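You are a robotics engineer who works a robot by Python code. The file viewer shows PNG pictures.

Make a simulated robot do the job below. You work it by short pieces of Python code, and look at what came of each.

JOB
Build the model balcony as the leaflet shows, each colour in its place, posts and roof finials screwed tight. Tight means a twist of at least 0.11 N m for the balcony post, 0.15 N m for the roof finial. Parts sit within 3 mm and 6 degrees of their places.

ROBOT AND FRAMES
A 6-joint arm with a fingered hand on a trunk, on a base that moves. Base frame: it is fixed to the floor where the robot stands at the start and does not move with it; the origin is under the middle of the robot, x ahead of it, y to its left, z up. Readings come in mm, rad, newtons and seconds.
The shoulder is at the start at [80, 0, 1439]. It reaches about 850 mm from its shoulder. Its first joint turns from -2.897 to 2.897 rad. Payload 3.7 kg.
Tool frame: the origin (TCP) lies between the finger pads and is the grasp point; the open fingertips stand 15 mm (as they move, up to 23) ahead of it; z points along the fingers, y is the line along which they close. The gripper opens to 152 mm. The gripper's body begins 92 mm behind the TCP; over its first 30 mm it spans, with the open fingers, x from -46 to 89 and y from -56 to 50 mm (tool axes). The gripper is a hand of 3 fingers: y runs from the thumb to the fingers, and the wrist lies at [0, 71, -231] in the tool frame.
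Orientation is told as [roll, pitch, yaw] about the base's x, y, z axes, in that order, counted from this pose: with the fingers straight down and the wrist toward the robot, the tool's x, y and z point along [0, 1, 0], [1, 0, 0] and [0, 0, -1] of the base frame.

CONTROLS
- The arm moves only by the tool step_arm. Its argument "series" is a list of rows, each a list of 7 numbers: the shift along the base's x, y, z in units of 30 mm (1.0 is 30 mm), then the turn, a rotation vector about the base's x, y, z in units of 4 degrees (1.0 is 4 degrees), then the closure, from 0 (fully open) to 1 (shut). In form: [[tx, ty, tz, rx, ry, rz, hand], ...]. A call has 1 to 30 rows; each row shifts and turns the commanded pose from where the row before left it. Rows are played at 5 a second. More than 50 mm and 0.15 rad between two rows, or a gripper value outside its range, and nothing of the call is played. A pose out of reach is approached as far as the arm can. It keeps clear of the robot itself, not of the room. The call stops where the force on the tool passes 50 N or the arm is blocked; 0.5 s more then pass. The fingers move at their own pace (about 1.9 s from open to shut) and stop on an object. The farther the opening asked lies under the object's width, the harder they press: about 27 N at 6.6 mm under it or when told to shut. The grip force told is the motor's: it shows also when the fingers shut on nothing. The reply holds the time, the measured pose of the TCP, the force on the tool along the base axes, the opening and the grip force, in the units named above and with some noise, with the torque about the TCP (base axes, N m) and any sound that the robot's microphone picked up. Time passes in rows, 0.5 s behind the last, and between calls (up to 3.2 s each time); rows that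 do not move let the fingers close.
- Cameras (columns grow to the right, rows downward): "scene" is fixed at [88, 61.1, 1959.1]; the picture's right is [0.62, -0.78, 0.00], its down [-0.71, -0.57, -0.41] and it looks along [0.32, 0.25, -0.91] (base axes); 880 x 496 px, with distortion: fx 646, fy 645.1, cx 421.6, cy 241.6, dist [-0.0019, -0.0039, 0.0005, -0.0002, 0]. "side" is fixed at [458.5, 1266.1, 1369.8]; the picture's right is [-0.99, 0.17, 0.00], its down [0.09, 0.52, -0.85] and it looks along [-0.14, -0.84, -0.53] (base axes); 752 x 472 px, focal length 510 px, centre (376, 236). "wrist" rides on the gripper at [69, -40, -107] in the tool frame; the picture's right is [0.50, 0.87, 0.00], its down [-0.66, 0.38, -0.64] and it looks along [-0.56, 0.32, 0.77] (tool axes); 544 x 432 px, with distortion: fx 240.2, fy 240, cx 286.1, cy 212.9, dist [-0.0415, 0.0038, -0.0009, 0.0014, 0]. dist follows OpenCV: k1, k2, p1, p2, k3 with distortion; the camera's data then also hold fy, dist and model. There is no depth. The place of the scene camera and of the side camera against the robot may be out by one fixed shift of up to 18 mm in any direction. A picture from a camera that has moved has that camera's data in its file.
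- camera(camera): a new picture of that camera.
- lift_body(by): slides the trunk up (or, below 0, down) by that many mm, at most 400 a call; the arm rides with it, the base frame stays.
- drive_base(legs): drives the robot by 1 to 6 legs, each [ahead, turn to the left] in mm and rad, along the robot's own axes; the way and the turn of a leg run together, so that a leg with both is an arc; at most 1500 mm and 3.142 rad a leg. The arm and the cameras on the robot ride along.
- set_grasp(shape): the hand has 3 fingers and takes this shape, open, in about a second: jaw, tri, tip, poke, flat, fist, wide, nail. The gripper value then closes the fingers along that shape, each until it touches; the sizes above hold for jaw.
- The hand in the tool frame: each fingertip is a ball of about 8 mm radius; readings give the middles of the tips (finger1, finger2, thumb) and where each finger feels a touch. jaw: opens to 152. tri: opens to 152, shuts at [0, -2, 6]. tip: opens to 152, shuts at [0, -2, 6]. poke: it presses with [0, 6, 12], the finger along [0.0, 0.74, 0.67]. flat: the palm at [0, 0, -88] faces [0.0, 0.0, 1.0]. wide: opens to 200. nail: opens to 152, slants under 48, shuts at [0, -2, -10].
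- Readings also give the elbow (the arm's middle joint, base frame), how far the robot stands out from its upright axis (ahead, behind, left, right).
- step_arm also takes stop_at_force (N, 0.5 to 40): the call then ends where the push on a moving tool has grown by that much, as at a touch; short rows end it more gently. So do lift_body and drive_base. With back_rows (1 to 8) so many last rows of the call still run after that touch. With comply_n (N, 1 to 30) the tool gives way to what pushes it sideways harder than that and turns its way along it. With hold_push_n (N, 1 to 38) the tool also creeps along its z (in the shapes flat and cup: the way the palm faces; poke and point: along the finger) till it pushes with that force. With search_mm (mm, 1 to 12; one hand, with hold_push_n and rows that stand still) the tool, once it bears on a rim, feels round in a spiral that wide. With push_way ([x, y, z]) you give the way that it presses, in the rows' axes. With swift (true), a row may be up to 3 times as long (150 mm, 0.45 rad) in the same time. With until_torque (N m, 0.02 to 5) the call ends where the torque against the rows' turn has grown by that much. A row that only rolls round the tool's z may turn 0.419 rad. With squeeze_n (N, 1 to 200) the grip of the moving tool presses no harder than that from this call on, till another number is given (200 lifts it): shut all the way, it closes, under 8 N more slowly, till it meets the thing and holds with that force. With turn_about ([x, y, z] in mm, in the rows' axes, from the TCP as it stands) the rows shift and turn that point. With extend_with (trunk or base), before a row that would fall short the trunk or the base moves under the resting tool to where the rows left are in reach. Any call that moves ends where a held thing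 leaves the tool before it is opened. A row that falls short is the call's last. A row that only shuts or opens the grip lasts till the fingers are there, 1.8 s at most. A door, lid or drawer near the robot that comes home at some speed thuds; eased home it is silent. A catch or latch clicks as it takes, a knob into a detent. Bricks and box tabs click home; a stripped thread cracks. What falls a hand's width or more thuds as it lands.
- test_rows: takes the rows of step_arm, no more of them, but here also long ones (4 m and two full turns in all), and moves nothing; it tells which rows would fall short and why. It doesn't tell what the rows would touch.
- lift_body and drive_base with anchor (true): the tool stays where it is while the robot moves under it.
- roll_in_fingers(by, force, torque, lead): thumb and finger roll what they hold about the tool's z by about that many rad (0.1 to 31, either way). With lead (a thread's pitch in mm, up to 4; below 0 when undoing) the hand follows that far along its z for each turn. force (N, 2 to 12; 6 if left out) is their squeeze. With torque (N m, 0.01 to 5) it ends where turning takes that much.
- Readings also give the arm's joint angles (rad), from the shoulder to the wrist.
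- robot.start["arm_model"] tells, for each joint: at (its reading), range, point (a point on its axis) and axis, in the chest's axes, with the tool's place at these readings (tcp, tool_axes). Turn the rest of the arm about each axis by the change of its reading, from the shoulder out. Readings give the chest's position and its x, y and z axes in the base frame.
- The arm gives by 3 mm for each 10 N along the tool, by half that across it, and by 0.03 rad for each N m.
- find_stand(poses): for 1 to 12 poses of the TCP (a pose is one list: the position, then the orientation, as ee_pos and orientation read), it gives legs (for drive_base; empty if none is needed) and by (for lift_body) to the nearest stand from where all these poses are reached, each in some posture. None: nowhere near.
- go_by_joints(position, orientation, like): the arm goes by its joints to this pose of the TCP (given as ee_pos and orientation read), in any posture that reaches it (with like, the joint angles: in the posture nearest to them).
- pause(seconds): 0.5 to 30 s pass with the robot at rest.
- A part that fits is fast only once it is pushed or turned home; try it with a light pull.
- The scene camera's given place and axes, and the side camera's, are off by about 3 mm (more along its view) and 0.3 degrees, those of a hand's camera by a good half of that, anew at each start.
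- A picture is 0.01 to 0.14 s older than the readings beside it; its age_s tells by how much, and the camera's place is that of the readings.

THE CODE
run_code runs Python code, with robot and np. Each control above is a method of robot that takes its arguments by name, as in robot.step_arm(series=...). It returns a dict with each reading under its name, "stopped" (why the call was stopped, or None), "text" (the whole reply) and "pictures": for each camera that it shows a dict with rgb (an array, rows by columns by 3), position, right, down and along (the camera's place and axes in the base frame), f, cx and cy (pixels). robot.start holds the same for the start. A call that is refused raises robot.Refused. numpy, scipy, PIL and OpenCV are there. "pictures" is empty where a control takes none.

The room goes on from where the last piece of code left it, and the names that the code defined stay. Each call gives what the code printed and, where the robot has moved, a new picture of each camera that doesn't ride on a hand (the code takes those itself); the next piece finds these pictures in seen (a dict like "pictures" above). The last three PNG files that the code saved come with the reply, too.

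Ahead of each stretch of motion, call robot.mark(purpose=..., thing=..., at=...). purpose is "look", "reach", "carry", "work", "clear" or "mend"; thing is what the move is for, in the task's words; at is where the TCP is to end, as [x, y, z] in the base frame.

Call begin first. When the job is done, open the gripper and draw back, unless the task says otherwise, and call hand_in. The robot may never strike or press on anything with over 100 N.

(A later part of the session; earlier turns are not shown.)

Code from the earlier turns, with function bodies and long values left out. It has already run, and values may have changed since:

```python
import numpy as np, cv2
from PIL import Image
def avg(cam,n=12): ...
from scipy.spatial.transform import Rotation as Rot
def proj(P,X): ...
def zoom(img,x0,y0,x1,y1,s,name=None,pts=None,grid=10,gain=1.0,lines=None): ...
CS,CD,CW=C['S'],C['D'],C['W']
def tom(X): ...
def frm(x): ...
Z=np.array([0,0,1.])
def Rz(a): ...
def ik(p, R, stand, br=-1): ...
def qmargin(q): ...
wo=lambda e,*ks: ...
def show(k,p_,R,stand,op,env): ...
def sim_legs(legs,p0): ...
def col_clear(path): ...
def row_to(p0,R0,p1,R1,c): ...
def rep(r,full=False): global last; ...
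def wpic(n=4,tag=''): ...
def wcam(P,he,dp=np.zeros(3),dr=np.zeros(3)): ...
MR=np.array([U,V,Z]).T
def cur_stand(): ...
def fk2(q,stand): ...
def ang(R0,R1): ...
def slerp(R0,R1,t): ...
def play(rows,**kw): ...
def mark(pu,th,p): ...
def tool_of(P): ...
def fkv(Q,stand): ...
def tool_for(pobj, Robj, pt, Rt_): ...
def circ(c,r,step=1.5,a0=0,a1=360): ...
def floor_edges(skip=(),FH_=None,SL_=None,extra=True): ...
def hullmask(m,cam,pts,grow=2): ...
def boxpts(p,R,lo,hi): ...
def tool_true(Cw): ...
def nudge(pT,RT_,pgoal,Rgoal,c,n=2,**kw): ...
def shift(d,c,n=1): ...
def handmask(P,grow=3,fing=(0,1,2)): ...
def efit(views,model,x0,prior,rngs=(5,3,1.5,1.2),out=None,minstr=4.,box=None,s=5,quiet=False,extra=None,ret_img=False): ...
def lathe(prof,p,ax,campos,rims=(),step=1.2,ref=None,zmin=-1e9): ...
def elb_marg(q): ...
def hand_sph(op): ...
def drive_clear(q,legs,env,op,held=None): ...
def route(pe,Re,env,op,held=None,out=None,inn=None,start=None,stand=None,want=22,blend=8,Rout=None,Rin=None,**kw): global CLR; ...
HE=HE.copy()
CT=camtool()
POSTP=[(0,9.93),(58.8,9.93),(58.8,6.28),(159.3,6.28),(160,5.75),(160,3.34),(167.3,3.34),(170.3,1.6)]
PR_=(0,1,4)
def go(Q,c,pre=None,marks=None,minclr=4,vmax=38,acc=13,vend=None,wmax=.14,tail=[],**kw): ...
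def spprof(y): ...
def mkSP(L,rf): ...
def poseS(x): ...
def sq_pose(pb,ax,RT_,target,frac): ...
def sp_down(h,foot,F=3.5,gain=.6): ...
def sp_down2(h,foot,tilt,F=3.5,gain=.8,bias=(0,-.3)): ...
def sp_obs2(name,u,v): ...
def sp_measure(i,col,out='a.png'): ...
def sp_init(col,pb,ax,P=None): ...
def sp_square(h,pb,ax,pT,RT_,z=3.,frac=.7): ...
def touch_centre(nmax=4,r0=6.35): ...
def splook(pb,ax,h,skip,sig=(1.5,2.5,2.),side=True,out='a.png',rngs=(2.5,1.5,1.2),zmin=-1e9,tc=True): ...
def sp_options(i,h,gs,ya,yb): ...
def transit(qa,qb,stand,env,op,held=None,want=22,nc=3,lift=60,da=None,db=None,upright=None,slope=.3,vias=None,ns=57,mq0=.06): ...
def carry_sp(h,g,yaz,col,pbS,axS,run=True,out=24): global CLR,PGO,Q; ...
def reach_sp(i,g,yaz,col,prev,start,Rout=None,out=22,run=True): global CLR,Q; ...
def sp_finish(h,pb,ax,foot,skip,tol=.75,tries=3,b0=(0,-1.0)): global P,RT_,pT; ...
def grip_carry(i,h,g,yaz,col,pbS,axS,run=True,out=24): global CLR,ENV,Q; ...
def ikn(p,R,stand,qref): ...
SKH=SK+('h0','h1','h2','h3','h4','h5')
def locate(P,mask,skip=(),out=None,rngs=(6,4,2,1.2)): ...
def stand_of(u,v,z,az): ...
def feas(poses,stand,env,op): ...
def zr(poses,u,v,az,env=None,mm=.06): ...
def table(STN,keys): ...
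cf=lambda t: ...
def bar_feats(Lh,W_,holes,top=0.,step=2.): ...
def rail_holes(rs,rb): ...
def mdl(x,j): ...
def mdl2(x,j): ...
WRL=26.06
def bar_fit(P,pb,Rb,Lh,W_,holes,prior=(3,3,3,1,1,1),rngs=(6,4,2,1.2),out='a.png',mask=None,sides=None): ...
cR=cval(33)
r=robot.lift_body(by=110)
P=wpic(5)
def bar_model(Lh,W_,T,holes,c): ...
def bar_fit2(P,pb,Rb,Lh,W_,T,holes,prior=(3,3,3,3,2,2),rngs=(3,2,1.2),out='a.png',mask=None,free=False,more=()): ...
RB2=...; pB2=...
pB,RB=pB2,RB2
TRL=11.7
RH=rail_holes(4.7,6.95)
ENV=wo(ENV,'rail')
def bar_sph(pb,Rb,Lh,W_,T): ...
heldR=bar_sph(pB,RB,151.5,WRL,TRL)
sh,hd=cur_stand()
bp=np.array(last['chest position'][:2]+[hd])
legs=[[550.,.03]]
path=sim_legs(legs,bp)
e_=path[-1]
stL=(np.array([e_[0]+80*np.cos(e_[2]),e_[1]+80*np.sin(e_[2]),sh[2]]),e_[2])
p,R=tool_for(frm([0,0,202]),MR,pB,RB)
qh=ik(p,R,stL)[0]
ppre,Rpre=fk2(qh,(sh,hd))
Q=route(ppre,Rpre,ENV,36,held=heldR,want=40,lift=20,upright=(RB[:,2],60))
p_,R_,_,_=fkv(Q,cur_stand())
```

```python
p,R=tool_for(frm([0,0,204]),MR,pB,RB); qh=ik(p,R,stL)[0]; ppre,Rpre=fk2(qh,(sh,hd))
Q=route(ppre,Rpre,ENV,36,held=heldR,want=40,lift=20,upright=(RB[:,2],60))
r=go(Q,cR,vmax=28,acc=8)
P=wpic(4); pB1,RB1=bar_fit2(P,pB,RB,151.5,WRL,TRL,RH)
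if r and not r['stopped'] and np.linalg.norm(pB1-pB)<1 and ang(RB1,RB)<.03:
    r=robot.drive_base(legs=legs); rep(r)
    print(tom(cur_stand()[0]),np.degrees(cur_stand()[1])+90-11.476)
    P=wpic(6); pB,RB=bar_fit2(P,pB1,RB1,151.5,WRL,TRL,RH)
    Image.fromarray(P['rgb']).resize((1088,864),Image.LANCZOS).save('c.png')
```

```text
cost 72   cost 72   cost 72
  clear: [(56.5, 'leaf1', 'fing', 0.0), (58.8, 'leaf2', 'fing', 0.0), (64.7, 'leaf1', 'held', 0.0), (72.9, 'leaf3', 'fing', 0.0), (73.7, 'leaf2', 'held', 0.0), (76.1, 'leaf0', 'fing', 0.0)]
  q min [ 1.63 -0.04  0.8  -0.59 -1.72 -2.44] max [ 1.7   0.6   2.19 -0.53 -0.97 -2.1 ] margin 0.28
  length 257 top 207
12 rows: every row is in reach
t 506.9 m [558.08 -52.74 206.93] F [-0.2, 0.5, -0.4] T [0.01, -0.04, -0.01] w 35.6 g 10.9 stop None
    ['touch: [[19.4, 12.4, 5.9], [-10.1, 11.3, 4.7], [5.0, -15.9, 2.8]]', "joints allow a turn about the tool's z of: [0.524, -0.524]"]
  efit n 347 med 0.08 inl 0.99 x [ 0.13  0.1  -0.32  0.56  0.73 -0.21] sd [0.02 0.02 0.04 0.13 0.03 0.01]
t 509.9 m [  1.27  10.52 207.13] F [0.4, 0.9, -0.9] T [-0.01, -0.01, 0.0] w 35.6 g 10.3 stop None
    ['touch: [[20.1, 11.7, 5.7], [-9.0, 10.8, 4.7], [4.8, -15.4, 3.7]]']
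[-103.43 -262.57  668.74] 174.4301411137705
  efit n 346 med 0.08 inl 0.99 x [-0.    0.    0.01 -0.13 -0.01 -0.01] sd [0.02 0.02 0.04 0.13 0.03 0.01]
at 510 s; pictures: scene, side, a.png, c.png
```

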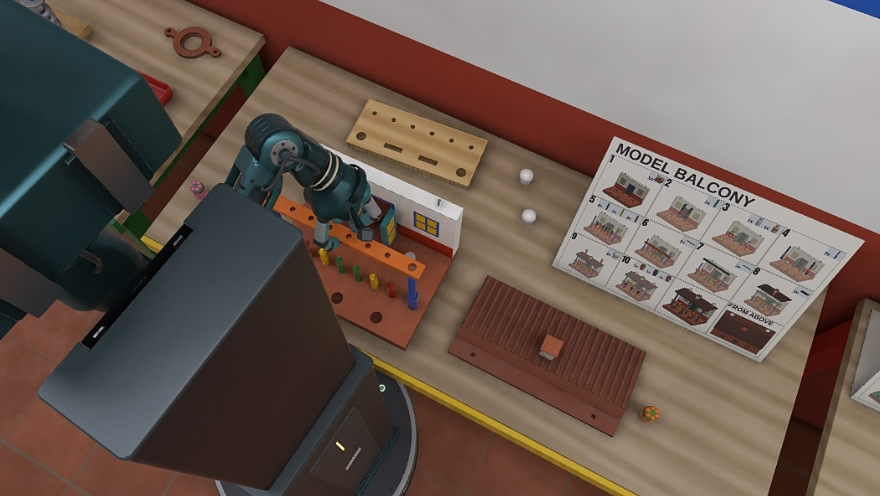

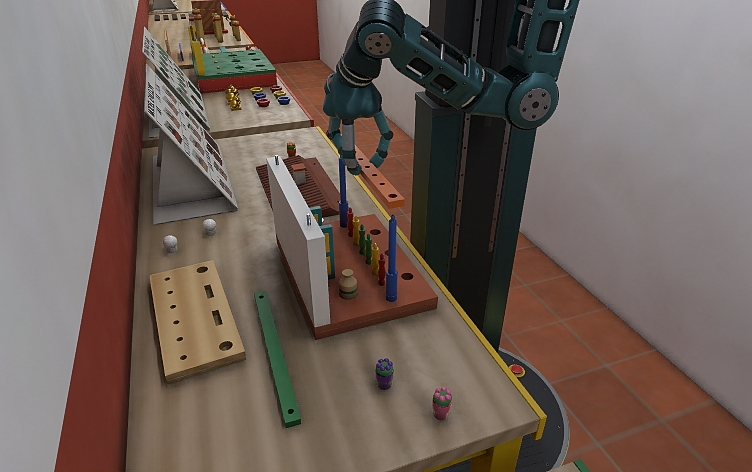

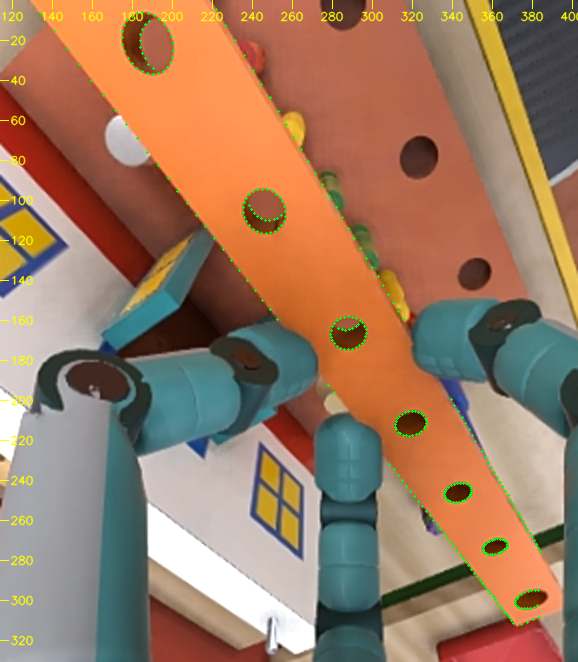

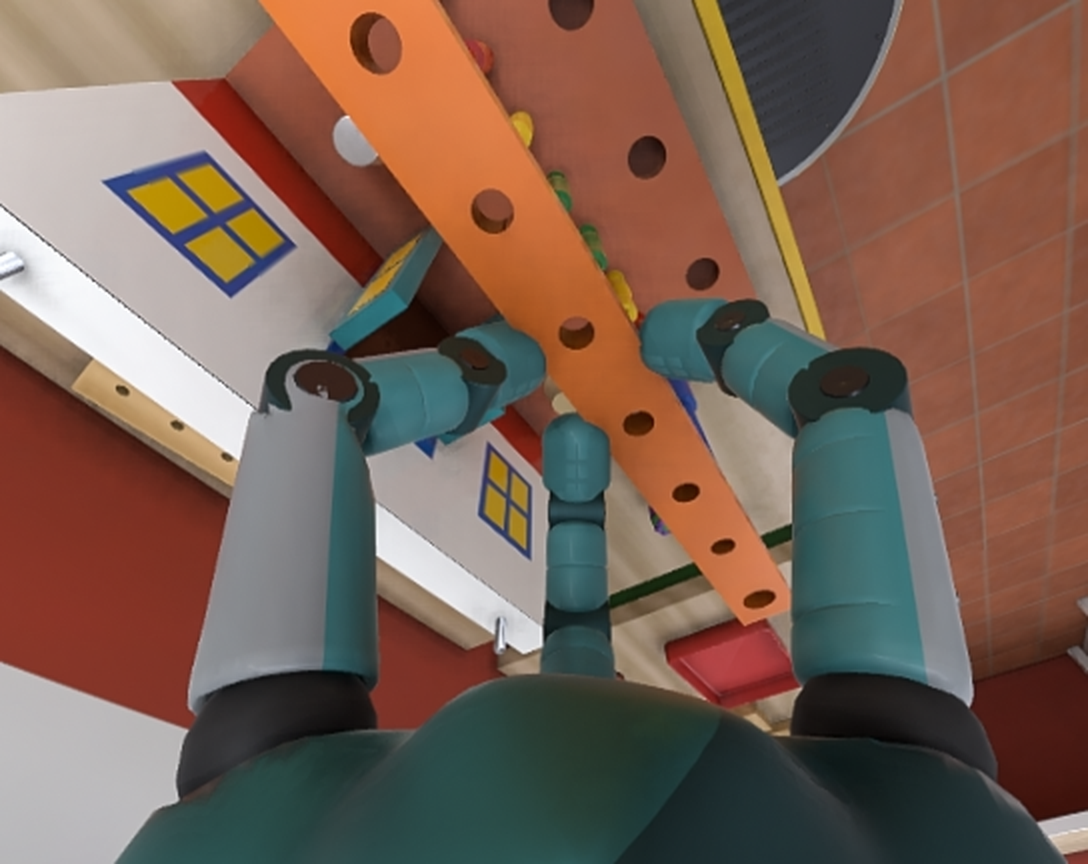

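```python
def shifted(C_,d):
    c=dict(C_); c['cx']=C_['cx']+d[0]; c['cy']=C_['cy']+d[1]; return c
def robot_mask(cam,pT,RT_,shape,op,grow=2,arm=True):
    m=np.zeros(shape,np.uint8); S=hand_sph(op)[0]; X=pT+S[:,:3]@RT_.T; rad=list(S[:,3])
    if arm:
        sh,hd=cur_stand(); q,el,w,D=ik(pT,RT_,(sh,hd)); X=np.vstack([X]+[el+(w-el)*t for t in np.linspace(0,1,10)]+[sh+(el-sh)*t for t in np.linspace(0,1,10)]); rad+=[56]*10+[66]*10
        ch=np.array(last['chest position'])*[1,1,0]; R=Rz(hd)
        hullmask(m,cam,ch+np.array([[x,y,z] for x in(-215,-58) for y in(-140,140) for z in(300,sh[2]+200)])@R.T,3) if cam is CS else None
    uv=proj(cam,X); dd=(X-cam['position'])@cam['along']
    for (u,v),r_,d_ in zip(uv,rad,dd):
        if d_>50 and abs(u)<5e3 and abs(v)<5e3: cv2.circle(m,(int(round(u)),int(round(v))),int(r_*cam['f']/d_+grow),1,-1)
    return m
def bar_box(p,R,Lh,W_,T): return p+np.array([[x,y,z] for x in(-Lh,Lh) for y in(-W_/2,W_/2) for z in(0,-T)])@R.T
def bar_look(pB,RB,Lh,W_,T,holes,targets,rngs=(4,2.5,1.5,1.2),out='b.png',zpost=(75,175),usescene=True):
    P=wpic(6); pB,RB=bar_fit2(P,pB,RB,Lh,W_,T,holes,out='a.png'); p0,R0=tool_true(wcam(P,HE))
    m=handmask(P); hullmask(m,CT,bar_box(pB,RB,Lh,W_,T),3); cam0=wcam(P,HE)
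    for k,ob in ENV.items():
        if k[0] in 'DSPCR' and k not in('Roof',):
            pts=boxpts(np.array(ob[1],float),Rz(ob[3]),-np.array(ob[2]),np.array(ob[2])) if ob[0]=='b' else np.vstack([circ((ob[1][0],ob[1][1],z),ob[2],3)[0] for z in (ob[3],ob[4])])
            if ((frm(pts)-cam0['position'])@cam0['along']).min()>20: hullmask(m,cam0,frm(pts),3)
    Pm,Tm=floor_edges(SKH); Pw,Tw=frm(Pm),Tm@MR.T
    pT,RT_=tool_true(locate(P,m,SKH)); views=[(P['f32'],m)]; spec=[('floor',None)]; op=float(last['gripper_width'])
    for ci,(nm,C_) in enumerate((('side',CD),('scene',CS))[:2 if usescene else 1]):
        I=avg(nm,8); rm=robot_mask(C_,pT,RT_,I['rgb'].shape[:2],op)
        views.append((I['f32'],rm)); spec.append(('bar',ci))
        m2=rm.copy(); hullmask(m2,C_,bar_box(pT+RT_@pB,RT_@RB,Lh,W_,T),2); views.append((I['f32'],m2)); spec.append(('posts',ci))
    CC=(CD,CS); PP=[]
    for C_ in CC:
        L_=[lathe(POSTP,frm([134.4*s_,0,0]),Z,C_['position'],PR_,2.5) for s_ in(-1,1)]; X=np.vstack([l[0] for l in L_]); T_=np.vstack([l[1] for l in L_]); v=np.concatenate([l[2]() for l in L_]); z=tom(X)[:,2]; v&=(z>zpost[0])&(z<zpost[1]); PP.append((X[v],T_[v]))
    def tool(x): return pT+x[:3],Rot.from_rotvec(x[3:6]/1000).as_matrix()@RT_
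    def mdl(x,j):
        kind,ci=spec[j]; p,R=tool(x)
        if kind=='floor': return (Pw-p)@R,Tw@R,CT
        C_=shifted(CC[ci],x[6+2*ci:8+2*ci])
        if kind=='posts': return PP[ci][0],PP[ci][1],C_
        pb,Rb=p+R@pB,R@RB; Pn,Tn,vis=bar_model(Lh,W_,T,holes,(RT_@RB).T@(CC[ci]['position']-pT-RT_@pB)); return pb+Pn@Rb.T,Tn@Rb.T,C_,lambda:vis
    x=efit(views,mdl,np.zeros(10),[1.5]*3+[4]*3+[.3]*4,rngs,out,3.)
    res=[]
    for xx in (np.zeros(10),x):
        p,R=tool(xx); pb,Rb=p+R@pB,R@RB; E=[tom(pb+Rb@np.array([u,0,-T])) for u in (-134.4,134.4)]
        print('  hole bottoms',E[0],E[1],'rot',np.degrees(Rot.from_matrix(MR.T@Rb).as_rotvec()))
    return pB,RB,p,R,np.array(E),P
pB,RB,pT,RT_,E,P=bar_look(pB,RB,151.5,WRL,TRL,RH,None)
```

```text
efit n 347 med 0.08 inl 0.99 x [-0. -0. -0.  0. -0.  0.] sd [0.02 0.02 0.04 0.13 0.03 0.01]
  efit n 88 med 0.06 inl 1.00 x [-0.65 -1.11  0.29 -0.16  0.29  0.94] sd [0.46 0.44 0.35 1.37 1.43 0.75]
  efit n 569 med 0.11 inl 0.98 x [ 0.43 -0.09  0.03  0.02  1.94  0.24 -0.14  0.05  0.21  0.31] sd [0.1  0.16 0.2  0.74 0.54 0.63 0.03 0.1  0.05 0.15]
  hole bottoms [-133.02    0.08  192.29] [135.77  -1.18 190.52] rot [ 0.48  0.38 -0.27]
  hole bottoms [-132.85    0.43  192.4 ] [135.94  -0.78 190.51] rot [ 0.38  0.4  -0.26]
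at 510 s; pictures: a.png
```

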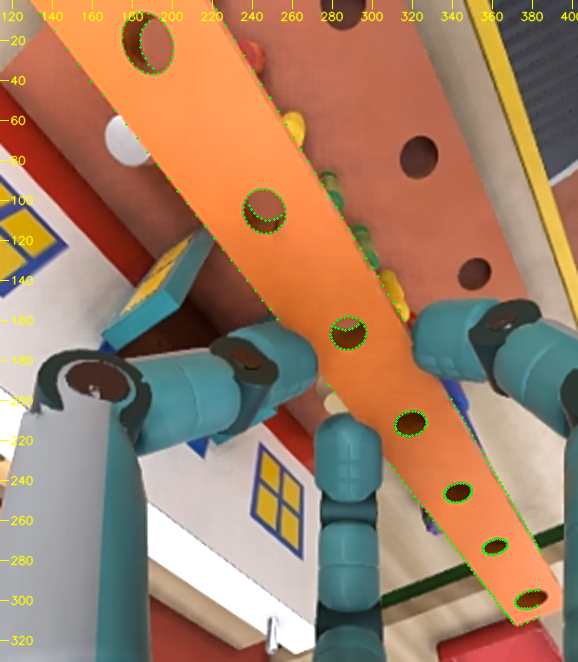

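```python
def bar_goal(pB,RB,T,zb,du=(0,0)):
    return tool_for(frm([du[0],du[1],zb+T]),MR,pB,RB)
pgo,Rgo=bar_goal(pB,RB,TRL,164.)
mid=pgo+Z*12
rows=[[float(x) for x in row_to(pT,RT_,(pT+mid)/2,slerp(RT_,Rgo,.5),cR)],[float(x) for x in row_to((pT+mid)/2,slerp(RT_,Rgo,.5),mid,Rgo,cR)]]+shift(-Z*12,cR,3)
r=play(rows,stop_at_force=3)
pB,RB,pT,RT_,E,P=bar_look(pB,RB,151.5,WRL,TRL,RH,None,out=None)
def endviews(z=165,name='c.png'):
    I=avg('side',8); J=avg('scene',8); ims=[]
    for I_,C_,u in ((I,CD,-134.4),(I,CD,134.4),(J,CS,134.4),(J,CS,-134.4)):
        c=proj(C_,frm([u,0,z]))[0].astype(int); ims.append(zoom(I_['rgb'],c[0]-20,c[1]-22,c[0]+20,c[1]+22,9,None,gain=1.25,grid=20))
    Image.fromarray(np.hstack(ims)).save(name)
endviews()
```

```text
t 511.5 m [  1.27   8.99 179.93] F [0.0, -0.5, -1.1] T [0.0, 0.02, -0.01] w 35.6 g 10.9 stop None
    ['touch: [[19.7, 11.9, 6.0], [-8.4, 10.5, 5.0], [5.1, -16.6, 2.4]]', "joints allow a turn about the tool's z of: [0.698, -0.524]"]
  efit n 349 med 0.09 inl 1.00 x [ 0.    0.   -0.04  0.14 -0.03 -0.01] sd [0.02 0.02 0.04 0.13 0.03 0.01]
  efit n 78 med 0.08 inl 0.96 x [-1.15 -1.23  0.55 -0.05  0.38  0.65] sd [0.42 0.41 0.35 1.38 1.44 0.76]
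  efit n 481 med 0.09 inl 0.98 x [ 0.09  0.11  0.01 -0.58  0.5   0.28 -0.16 -0.07  0.09 -0.05] sd [0.1  0.15 0.28 0.77 0.72 0.65 0.03 0.15 0.06 0.15]
  hole bottoms [-133.53   -0.67  164.91] [135.27  -2.04 163.94] rot [ 0.07  0.2  -0.29]
  hole bottoms [-133.61   -0.61  164.86] [135.18  -1.9  164.03] rot [ 0.04  0.18 -0.28]
at 511 s; pictures: scene, side, a.png, c.png
```

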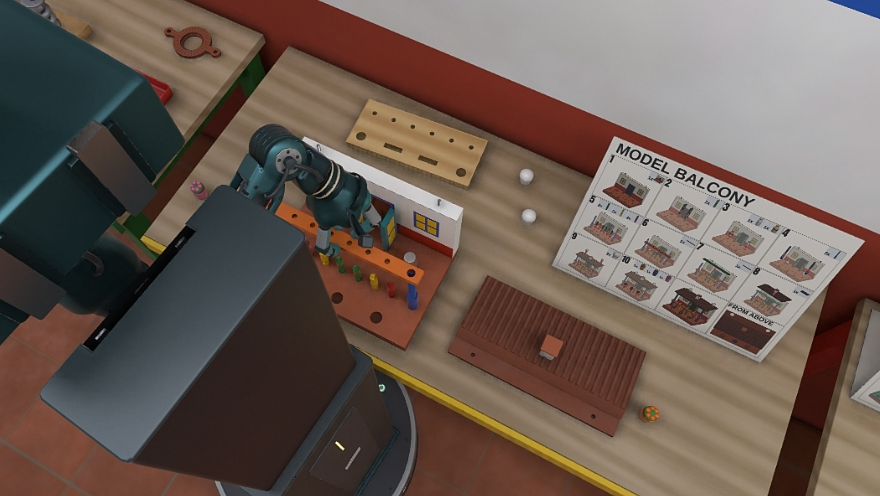

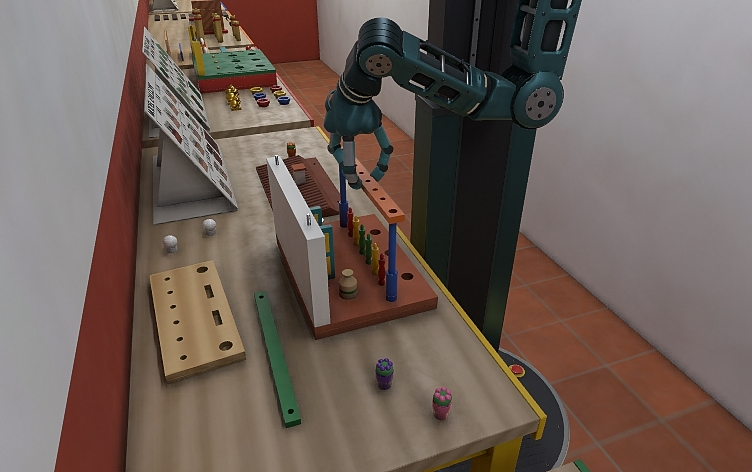

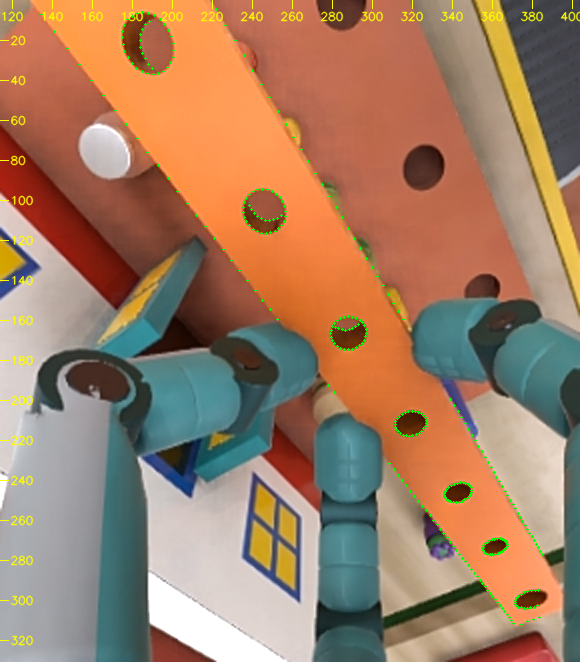

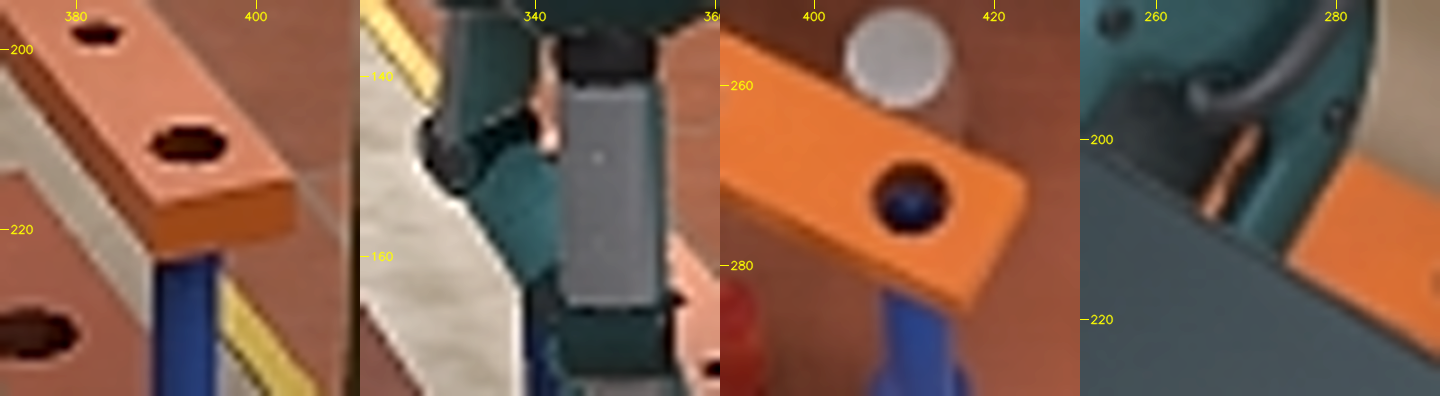

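```python
pgo,Rgo=bar_goal(pB,RB,TRL,162.)
r=nudge(pT,RT_,pgo,Rgo,cR,2)
pB,RB,pT,RT_,E,P=bar_look(pB,RB,151.5,WRL,TRL,RH,None,out=None)
```

```text
t 512.1 m [  0.43  10.9  177.43] F [-0.2, 0.0, -0.7] T [-0.03, -0.03, 0.0] w 35.6 g 10.1 stop None
    ['touch: [[20.5, 11.9, 5.6], [-9.5, 11.3, 5.2], [4.8, -15.9, 2.8]]', "joints allow a turn about the tool's z of: [0.698, -0.524]"]
  efit n 346 med 0.09 inl 1.00 x [-0.   -0.    0.01 -0.07 -0.02 -0.01] sd [0.02 0.02 0.04 0.13 0.03 0.01]
  efit n 77 med 0.06 inl 0.95 x [-1.27 -0.32  0.4   0.01  0.35 -0.56] sd [0.42 0.4  0.34 1.38 1.44 0.76]
  efit n 469 med 0.07 inl 0.99 x [ 0.64  0.2  -0.02 -1.5   3.33 -0.58 -0.19 -0.36  0.02 -0.09] sd [0.11 0.16 0.27 0.82 0.75 0.65 0.04 0.15 0.06 0.15]
  hole bottoms [-132.99   -0.54  160.39] [135.8    0.62 161.47] rot [ 0.33 -0.23  0.25]
  hole bottoms [-133.06    0.15  160.3 ] [135.74   1.15 161.59] rot [ 0.12 -0.28  0.21]
at 512 s; pictures: scene, side, a.png
```

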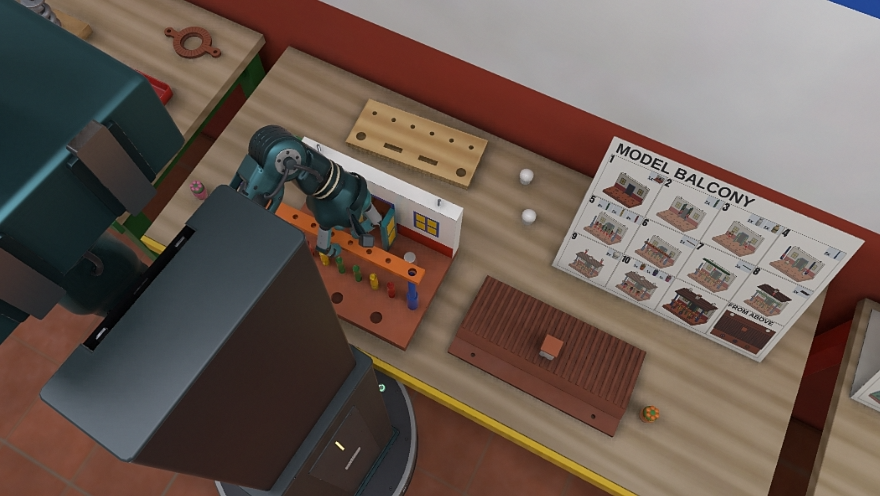

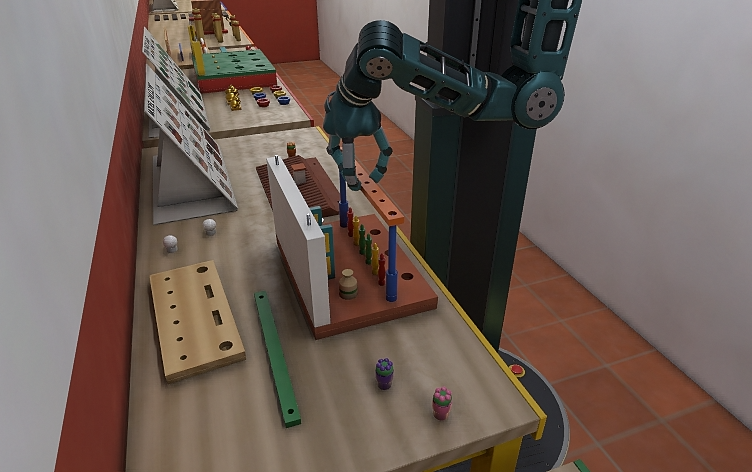

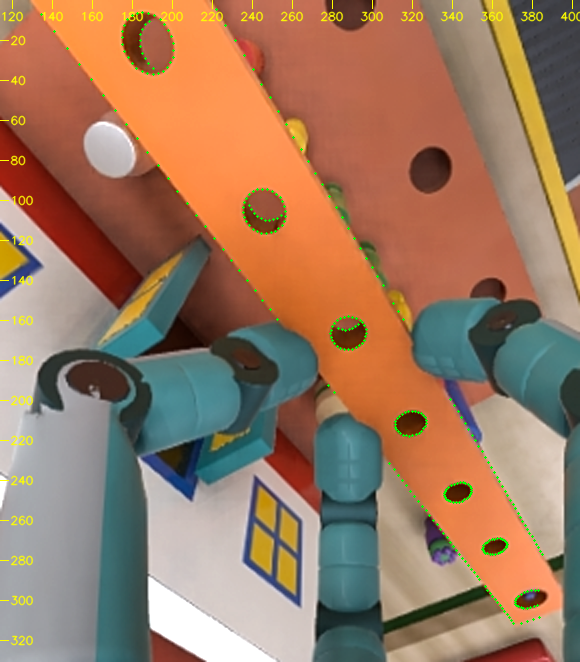

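```python
r=play(shift(MR@np.array([-1.15,-.55,0]),cR))
pB,RB,pT,RT_,E,P=bar_look(pB,RB,151.5,WRL,TRL,RH,None,out=None)
err=E[:,:2]-np.array([[-134.4,0],[134.4,0]]); print(err)
if np.linalg.norm(err,axis=1).max()<.85:
    r=play(shift(-Z*7,cR,5),stop_at_force=2.5)
    pB,RB,pT,RT_,E,P=bar_look(pB,RB,151.5,WRL,TRL,RH,None,out=None); endviews(158)
```

```text
t 512.5 m [  1.12  11.78 176.43] F [0.2, -0.1, 0.9] T [-0.02, -0.02, 0.04] w 35.6 g 10.3 stop None
    ['touch: [[20.1, 11.6, 5.7], [-9.0, 11.8, 5.2], [5.1, -16.1, 3.1]]', "joints allow a turn about the tool's z of: [0.698, -0.524]"]
  efit n 346 med 0.09 inl 0.99 x [-0.    0.   -0.    0.03 -0.   -0.  ] sd [0.02 0.02 0.04 0.14 0.03 0.01]
  efit n 81 med 0.07 inl 0.95 x [-0.56 -1.66  0.1  -0.26  0.16 -0.2 ] sd [0.42 0.4  0.33 1.38 1.44 0.76]
  efit n 471 med 0.08 inl 0.98 x [ 0.15  0.07 -0.15 -0.23  1.    0.28 -0.18  0.04  0.03 -0.02] sd [0.11 0.16 0.27 0.82 0.75 0.65 0.04 0.15 0.06 0.15]
  hole bottoms [-133.85   -0.31  161.18] [134.94   0.57 162.34] rot [ 0.22 -0.25  0.19]
  hole bottoms [-133.89   -0.2   161.04] [134.9    0.76 162.21] rot [ 0.17 -0.25  0.2 ]
[[ 0.51 -0.2 ]
 [ 0.5   0.76]]
at 513 s; pictures: scene, side, a.png
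```

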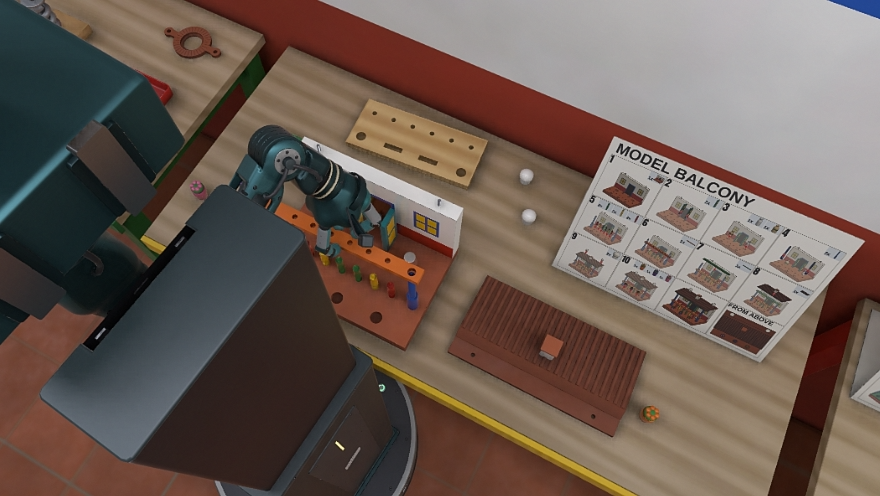

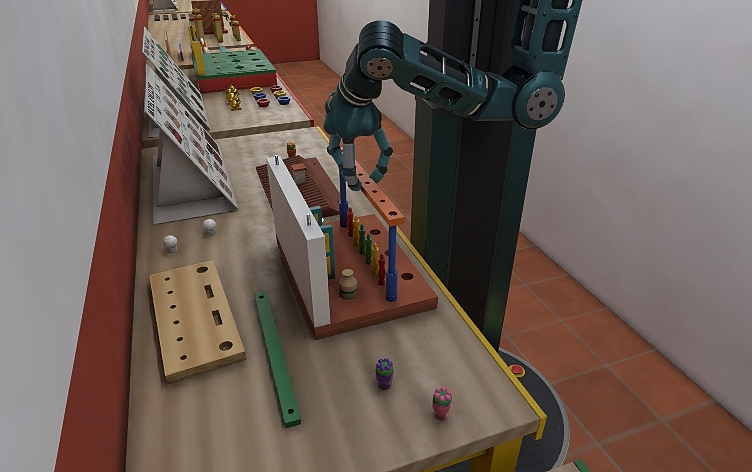

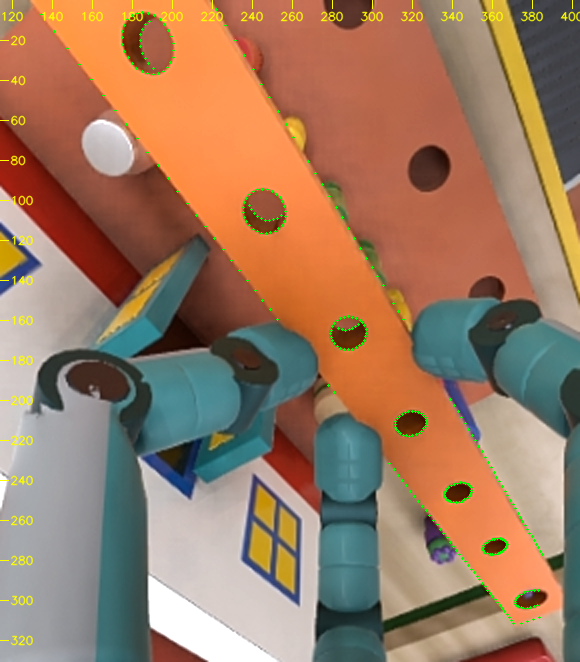

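```python
r=play(shift(MR@np.array([-.45,-.3,0])-Z*.3,cR)+shift(-Z*6.7,cR,5),stop_at_force=2.5)
pB,RB,pT,RT_,E,P=bar_look(pB,RB,151.5,WRL,TRL,RH,None,out=None); endviews(158)
```

```text
t 514.2 m [ -0.38  10.96 170.33] F [-1.1, -0.7, 0.0] T [-0.01, 0.01, 0.0] w 35.6 g 10.8 stop None
    ['touch: [[19.9, 11.9, 5.7], [-9.8, 11.2, 5.3], [5.0, -16.3, 2.5]]', "joints allow a turn about the tool's z of: [0.698, -0.524]"]
  efit n 344 med 0.09 inl 0.99 x [-0.01 -0.    0.02 -0.09 -0.07 -0.06] sd [0.02 0.02 0.04 0.14 0.03 0.01]
  efit n 75 med 0.06 inl 0.96 x [-0.89 -1.62 -0.69 -0.73  0.15 -0.09] sd [0.41 0.39 0.33 1.38 1.44 0.79]
  efit n 454 med 0.09 inl 0.98 x [ 0.37  0.27 -0.05 -1.56  2.1   0.34 -0.18 -0.2   0.13  0.07] sd [0.11 0.16 0.26 0.82 0.78 0.66 0.04 0.15 0.06 0.15]
  hole bottoms [-134.34   -0.11  153.46] [134.45   0.62 155.1 ] rot [ 0.23 -0.35  0.16]
  hole bottoms [-134.51    0.22  153.28] [134.28   1.05 155.22] rot [ 0.09 -0.41  0.18]
at 514 s; pictures: scene, side, a.png, c.png
```

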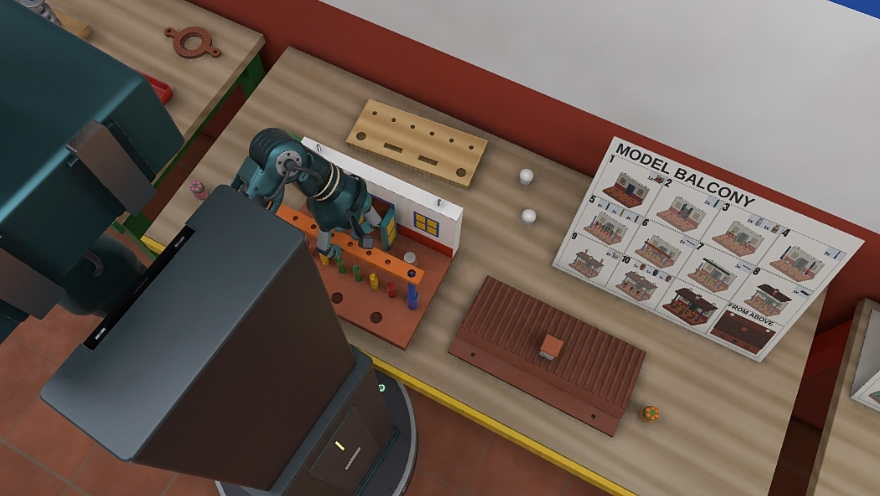

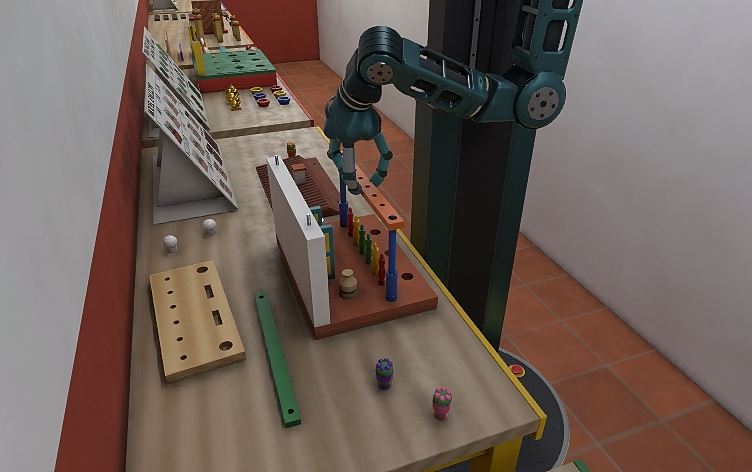

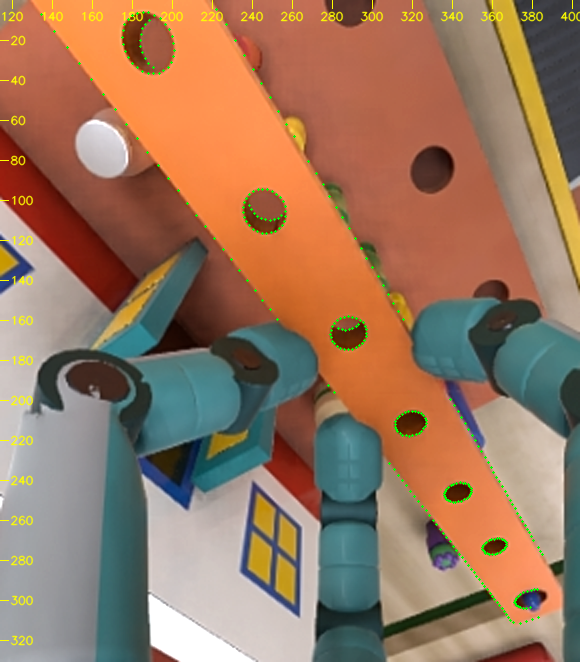

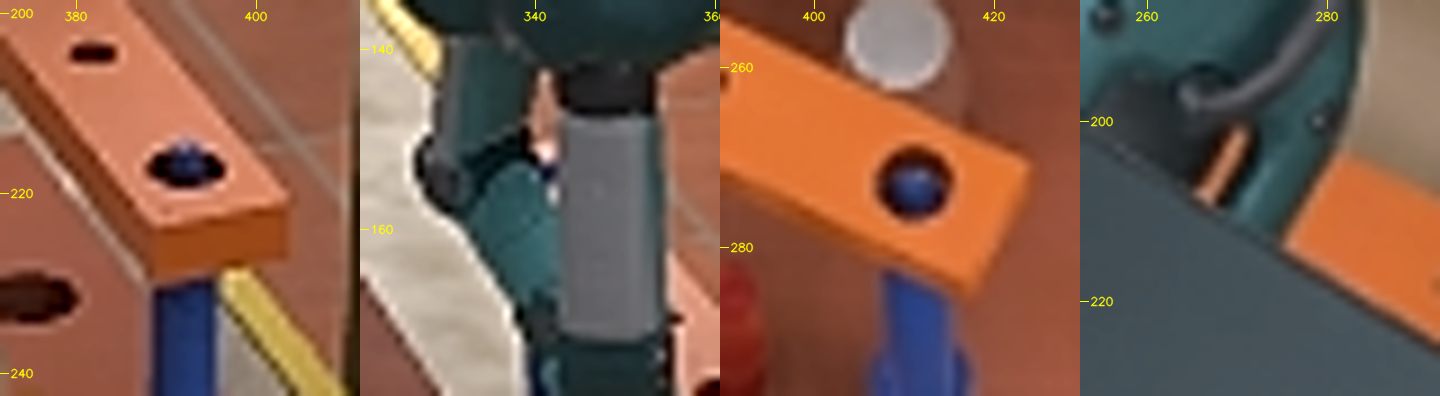

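```python
pgo,Rgo=bar_goal(pB,RB,TRL,73.)
Rg2=slerp(RT_,Rgo,.7); d=pgo-pT
first=[float(x) for x in row_to(pT,RT_,pT+d*[1,1,0]-Z*3,Rg2,cR)]
r=play([first]+shift(Z*(d[2]+3),cR,16),stop_at_force=3)
pB,RB,pT,RT_,E,P=bar_look(pB,RB,151.5,WRL,TRL,RH,None,out=None,zpost=(95,175))
Image.fromarray(P['rgb']).resize((1088,864),Image.LANCZOS).save('c.png')
```

```text
t 518.4 m [-1.91 10.45 90.03] F [0.2, -0.8, -1.0] T [-0.01, -0.01, -0.04] w 35.6 g 10.7 stop stopped in row 17: the force on the tool changed by as much as was asked; the commanded pose now lies on the row's line, as far along as the tool got
    ['touch: [[19.4, 11.6, 6.8], [-8.9, 10.7, 4.7], [4.7, -16.2, 2.5]]', "joints allow a turn about the tool's z of: [1.047, -0.524]", "stopped in row 17: the force on the tool changed by as much as was asked; the commanded pose now lies on the row's line, as far along as the tool got"]
  efit n 335 med 0.09 inl 0.99 x [ 0.17  0.   -0.1  -0.44 -0.49 -0.06] sd [0.02 0.02 0.04 0.14 0.03 0.01]
  efit n 36 med 0.07 inl 1.00 x [-0.3  -0.9   0.17 -0.13  0.    0.06] sd [0.34 0.35 0.65 1.47 1.47 1.5 ]
  efit n 370 med 0.15 inl 0.94 x [ 0.15 -0.18  1.27 -1.45 -1.09  1.12 -0.11  0.33 -0.    0.04] sd [0.12 0.12 0.25 1.11 1.44 0.88 0.05 0.12 0.06 0.14]
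  hole bottoms [-135.34   -0.25   74.  ] [133.46  -0.46  75.64] rot [-0.46 -0.35 -0.05]
  hole bottoms [-135.09   -0.27   75.04] [133.7   -0.18  77.12] rot [-0.41 -0.44  0.02]
at 518 s; pictures: scene, side, a.png, c.png
```

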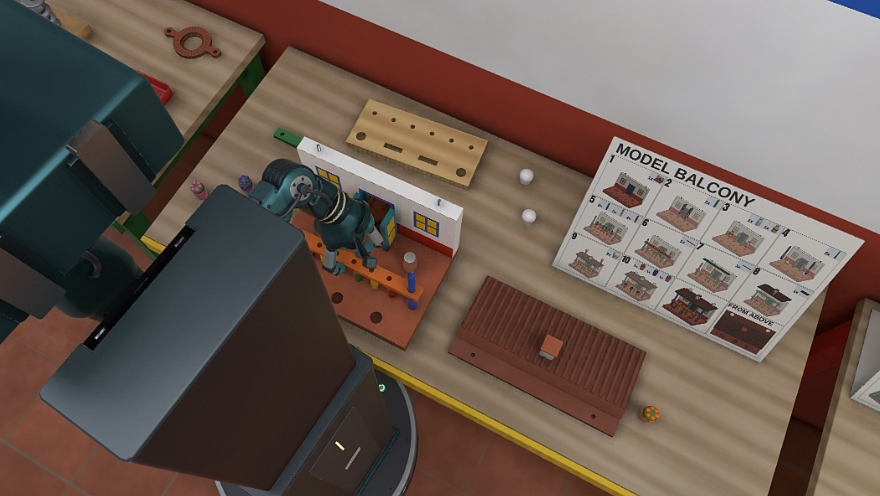

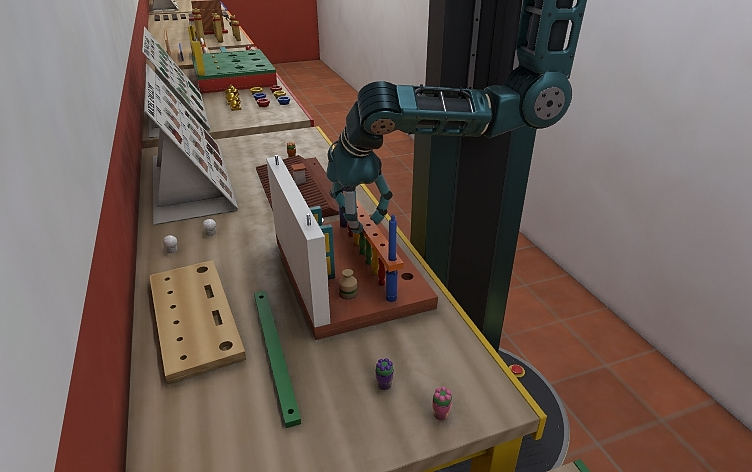

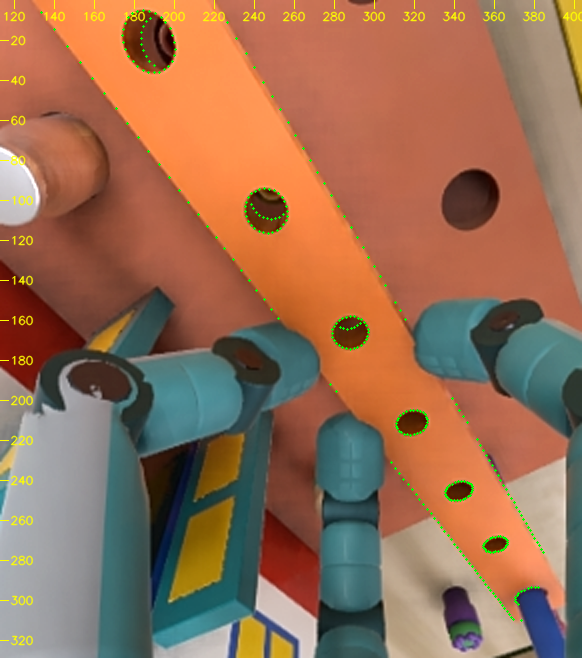

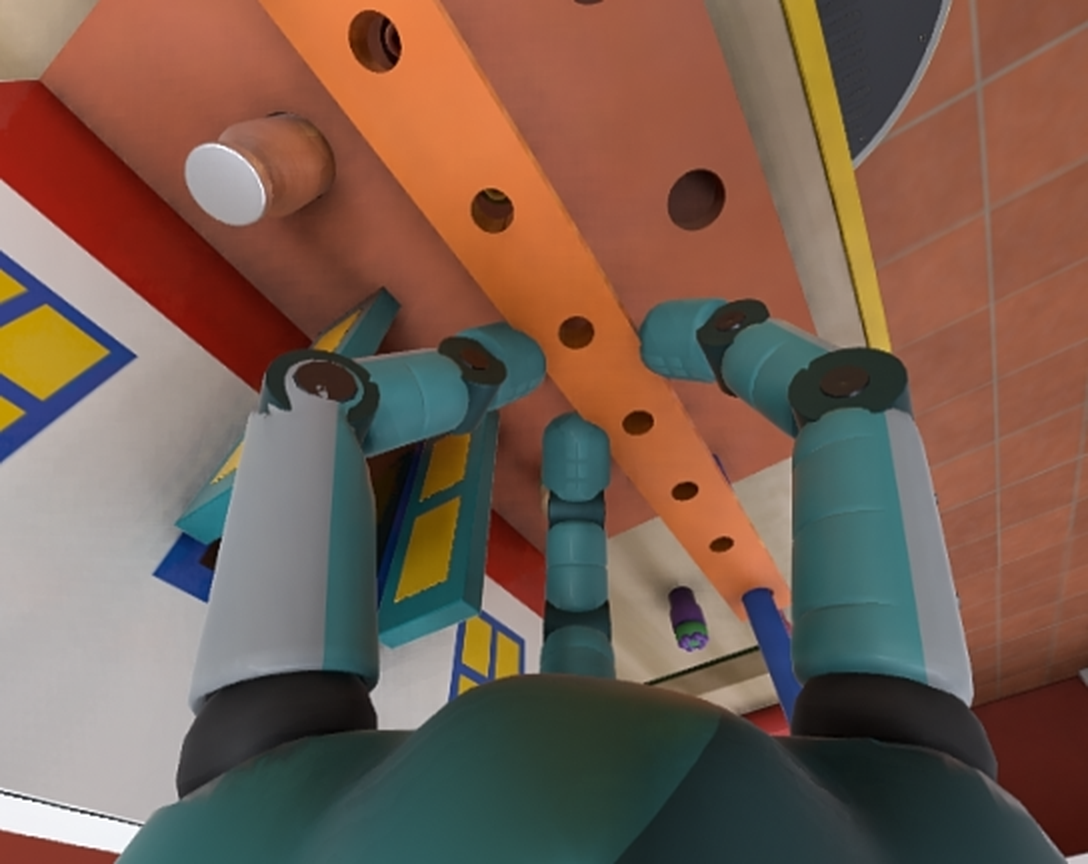

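```python
z0=last['ee_pos'][2]
r=play(shift(MR@np.array([.8,.2,0])-Z*1,cR)+shift(-Z*20,cR,9),stop_at_force=4)
print('down',z0-last['ee_pos'][2])
pB,RB,pT,RT_,E,P=bar_look(pB,RB,151.5,WRL,TRL,RH,None,out=None,zpost=(85,175))
Image.fromarray(P['rgb']).resize((1088,864),Image.LANCZOS).save('b.png'); endviews(60)
```

```text
t 521.1 m [ 0.7  10.23 73.33] F [-0.6, -0.1, -0.1] T [0.0, -0.03, -0.03] w 35.8 g 10.8 stop stopped in row 10: the force on the tool changed by as much as was asked; the commanded pose now lies on the row's line, as far along as the tool got
    ['touch: [[20.1, 12.2, 5.7], [-8.9, 11.6, 6.8], [4.7, -14.7, 2.8]]', "joints allow a turn about the tool's z of: [1.222, -0.524]", "stopped in row 10: the force on the tool changed by as much as was asked; the commanded pose now lies on the row's line, as far along as the tool got"]
down 16.700000000000045
  efit n 311 med 0.11 inl 0.95 x [-0.16 -0.15  0.37  1.1   0.4   0.15] sd [0.02 0.02 0.04 0.19 0.03 0.01]
  efit n 36 med 0.05 inl 1.00 x [-1.12 -1.44  0.42 -0.18  0.21  0.13] sd [0.31 0.33 0.58 1.47 1.47 1.5 ]
  efit n 389 med 0.14 inl 0.94 x [ 0.14 -0.38  1.16 -1.08 -1.77 -1.67 -0.19  0.12  0.15  0.12] sd [0.11 0.11 0.26 1.1  1.66 0.84 0.04 0.12 0.05 0.11]
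  hole bottoms [-134.78   -0.88   57.63] [134.02   0.52  57.93] rot [ 0.58 -0.06  0.3 ]
  hole bottoms [-134.38   -0.57   58.59] [134.42   0.38  59.26] rot [ 0.67 -0.14  0.21]
at 521 s; pictures: scene, side, a.png, b.png, c.png
```

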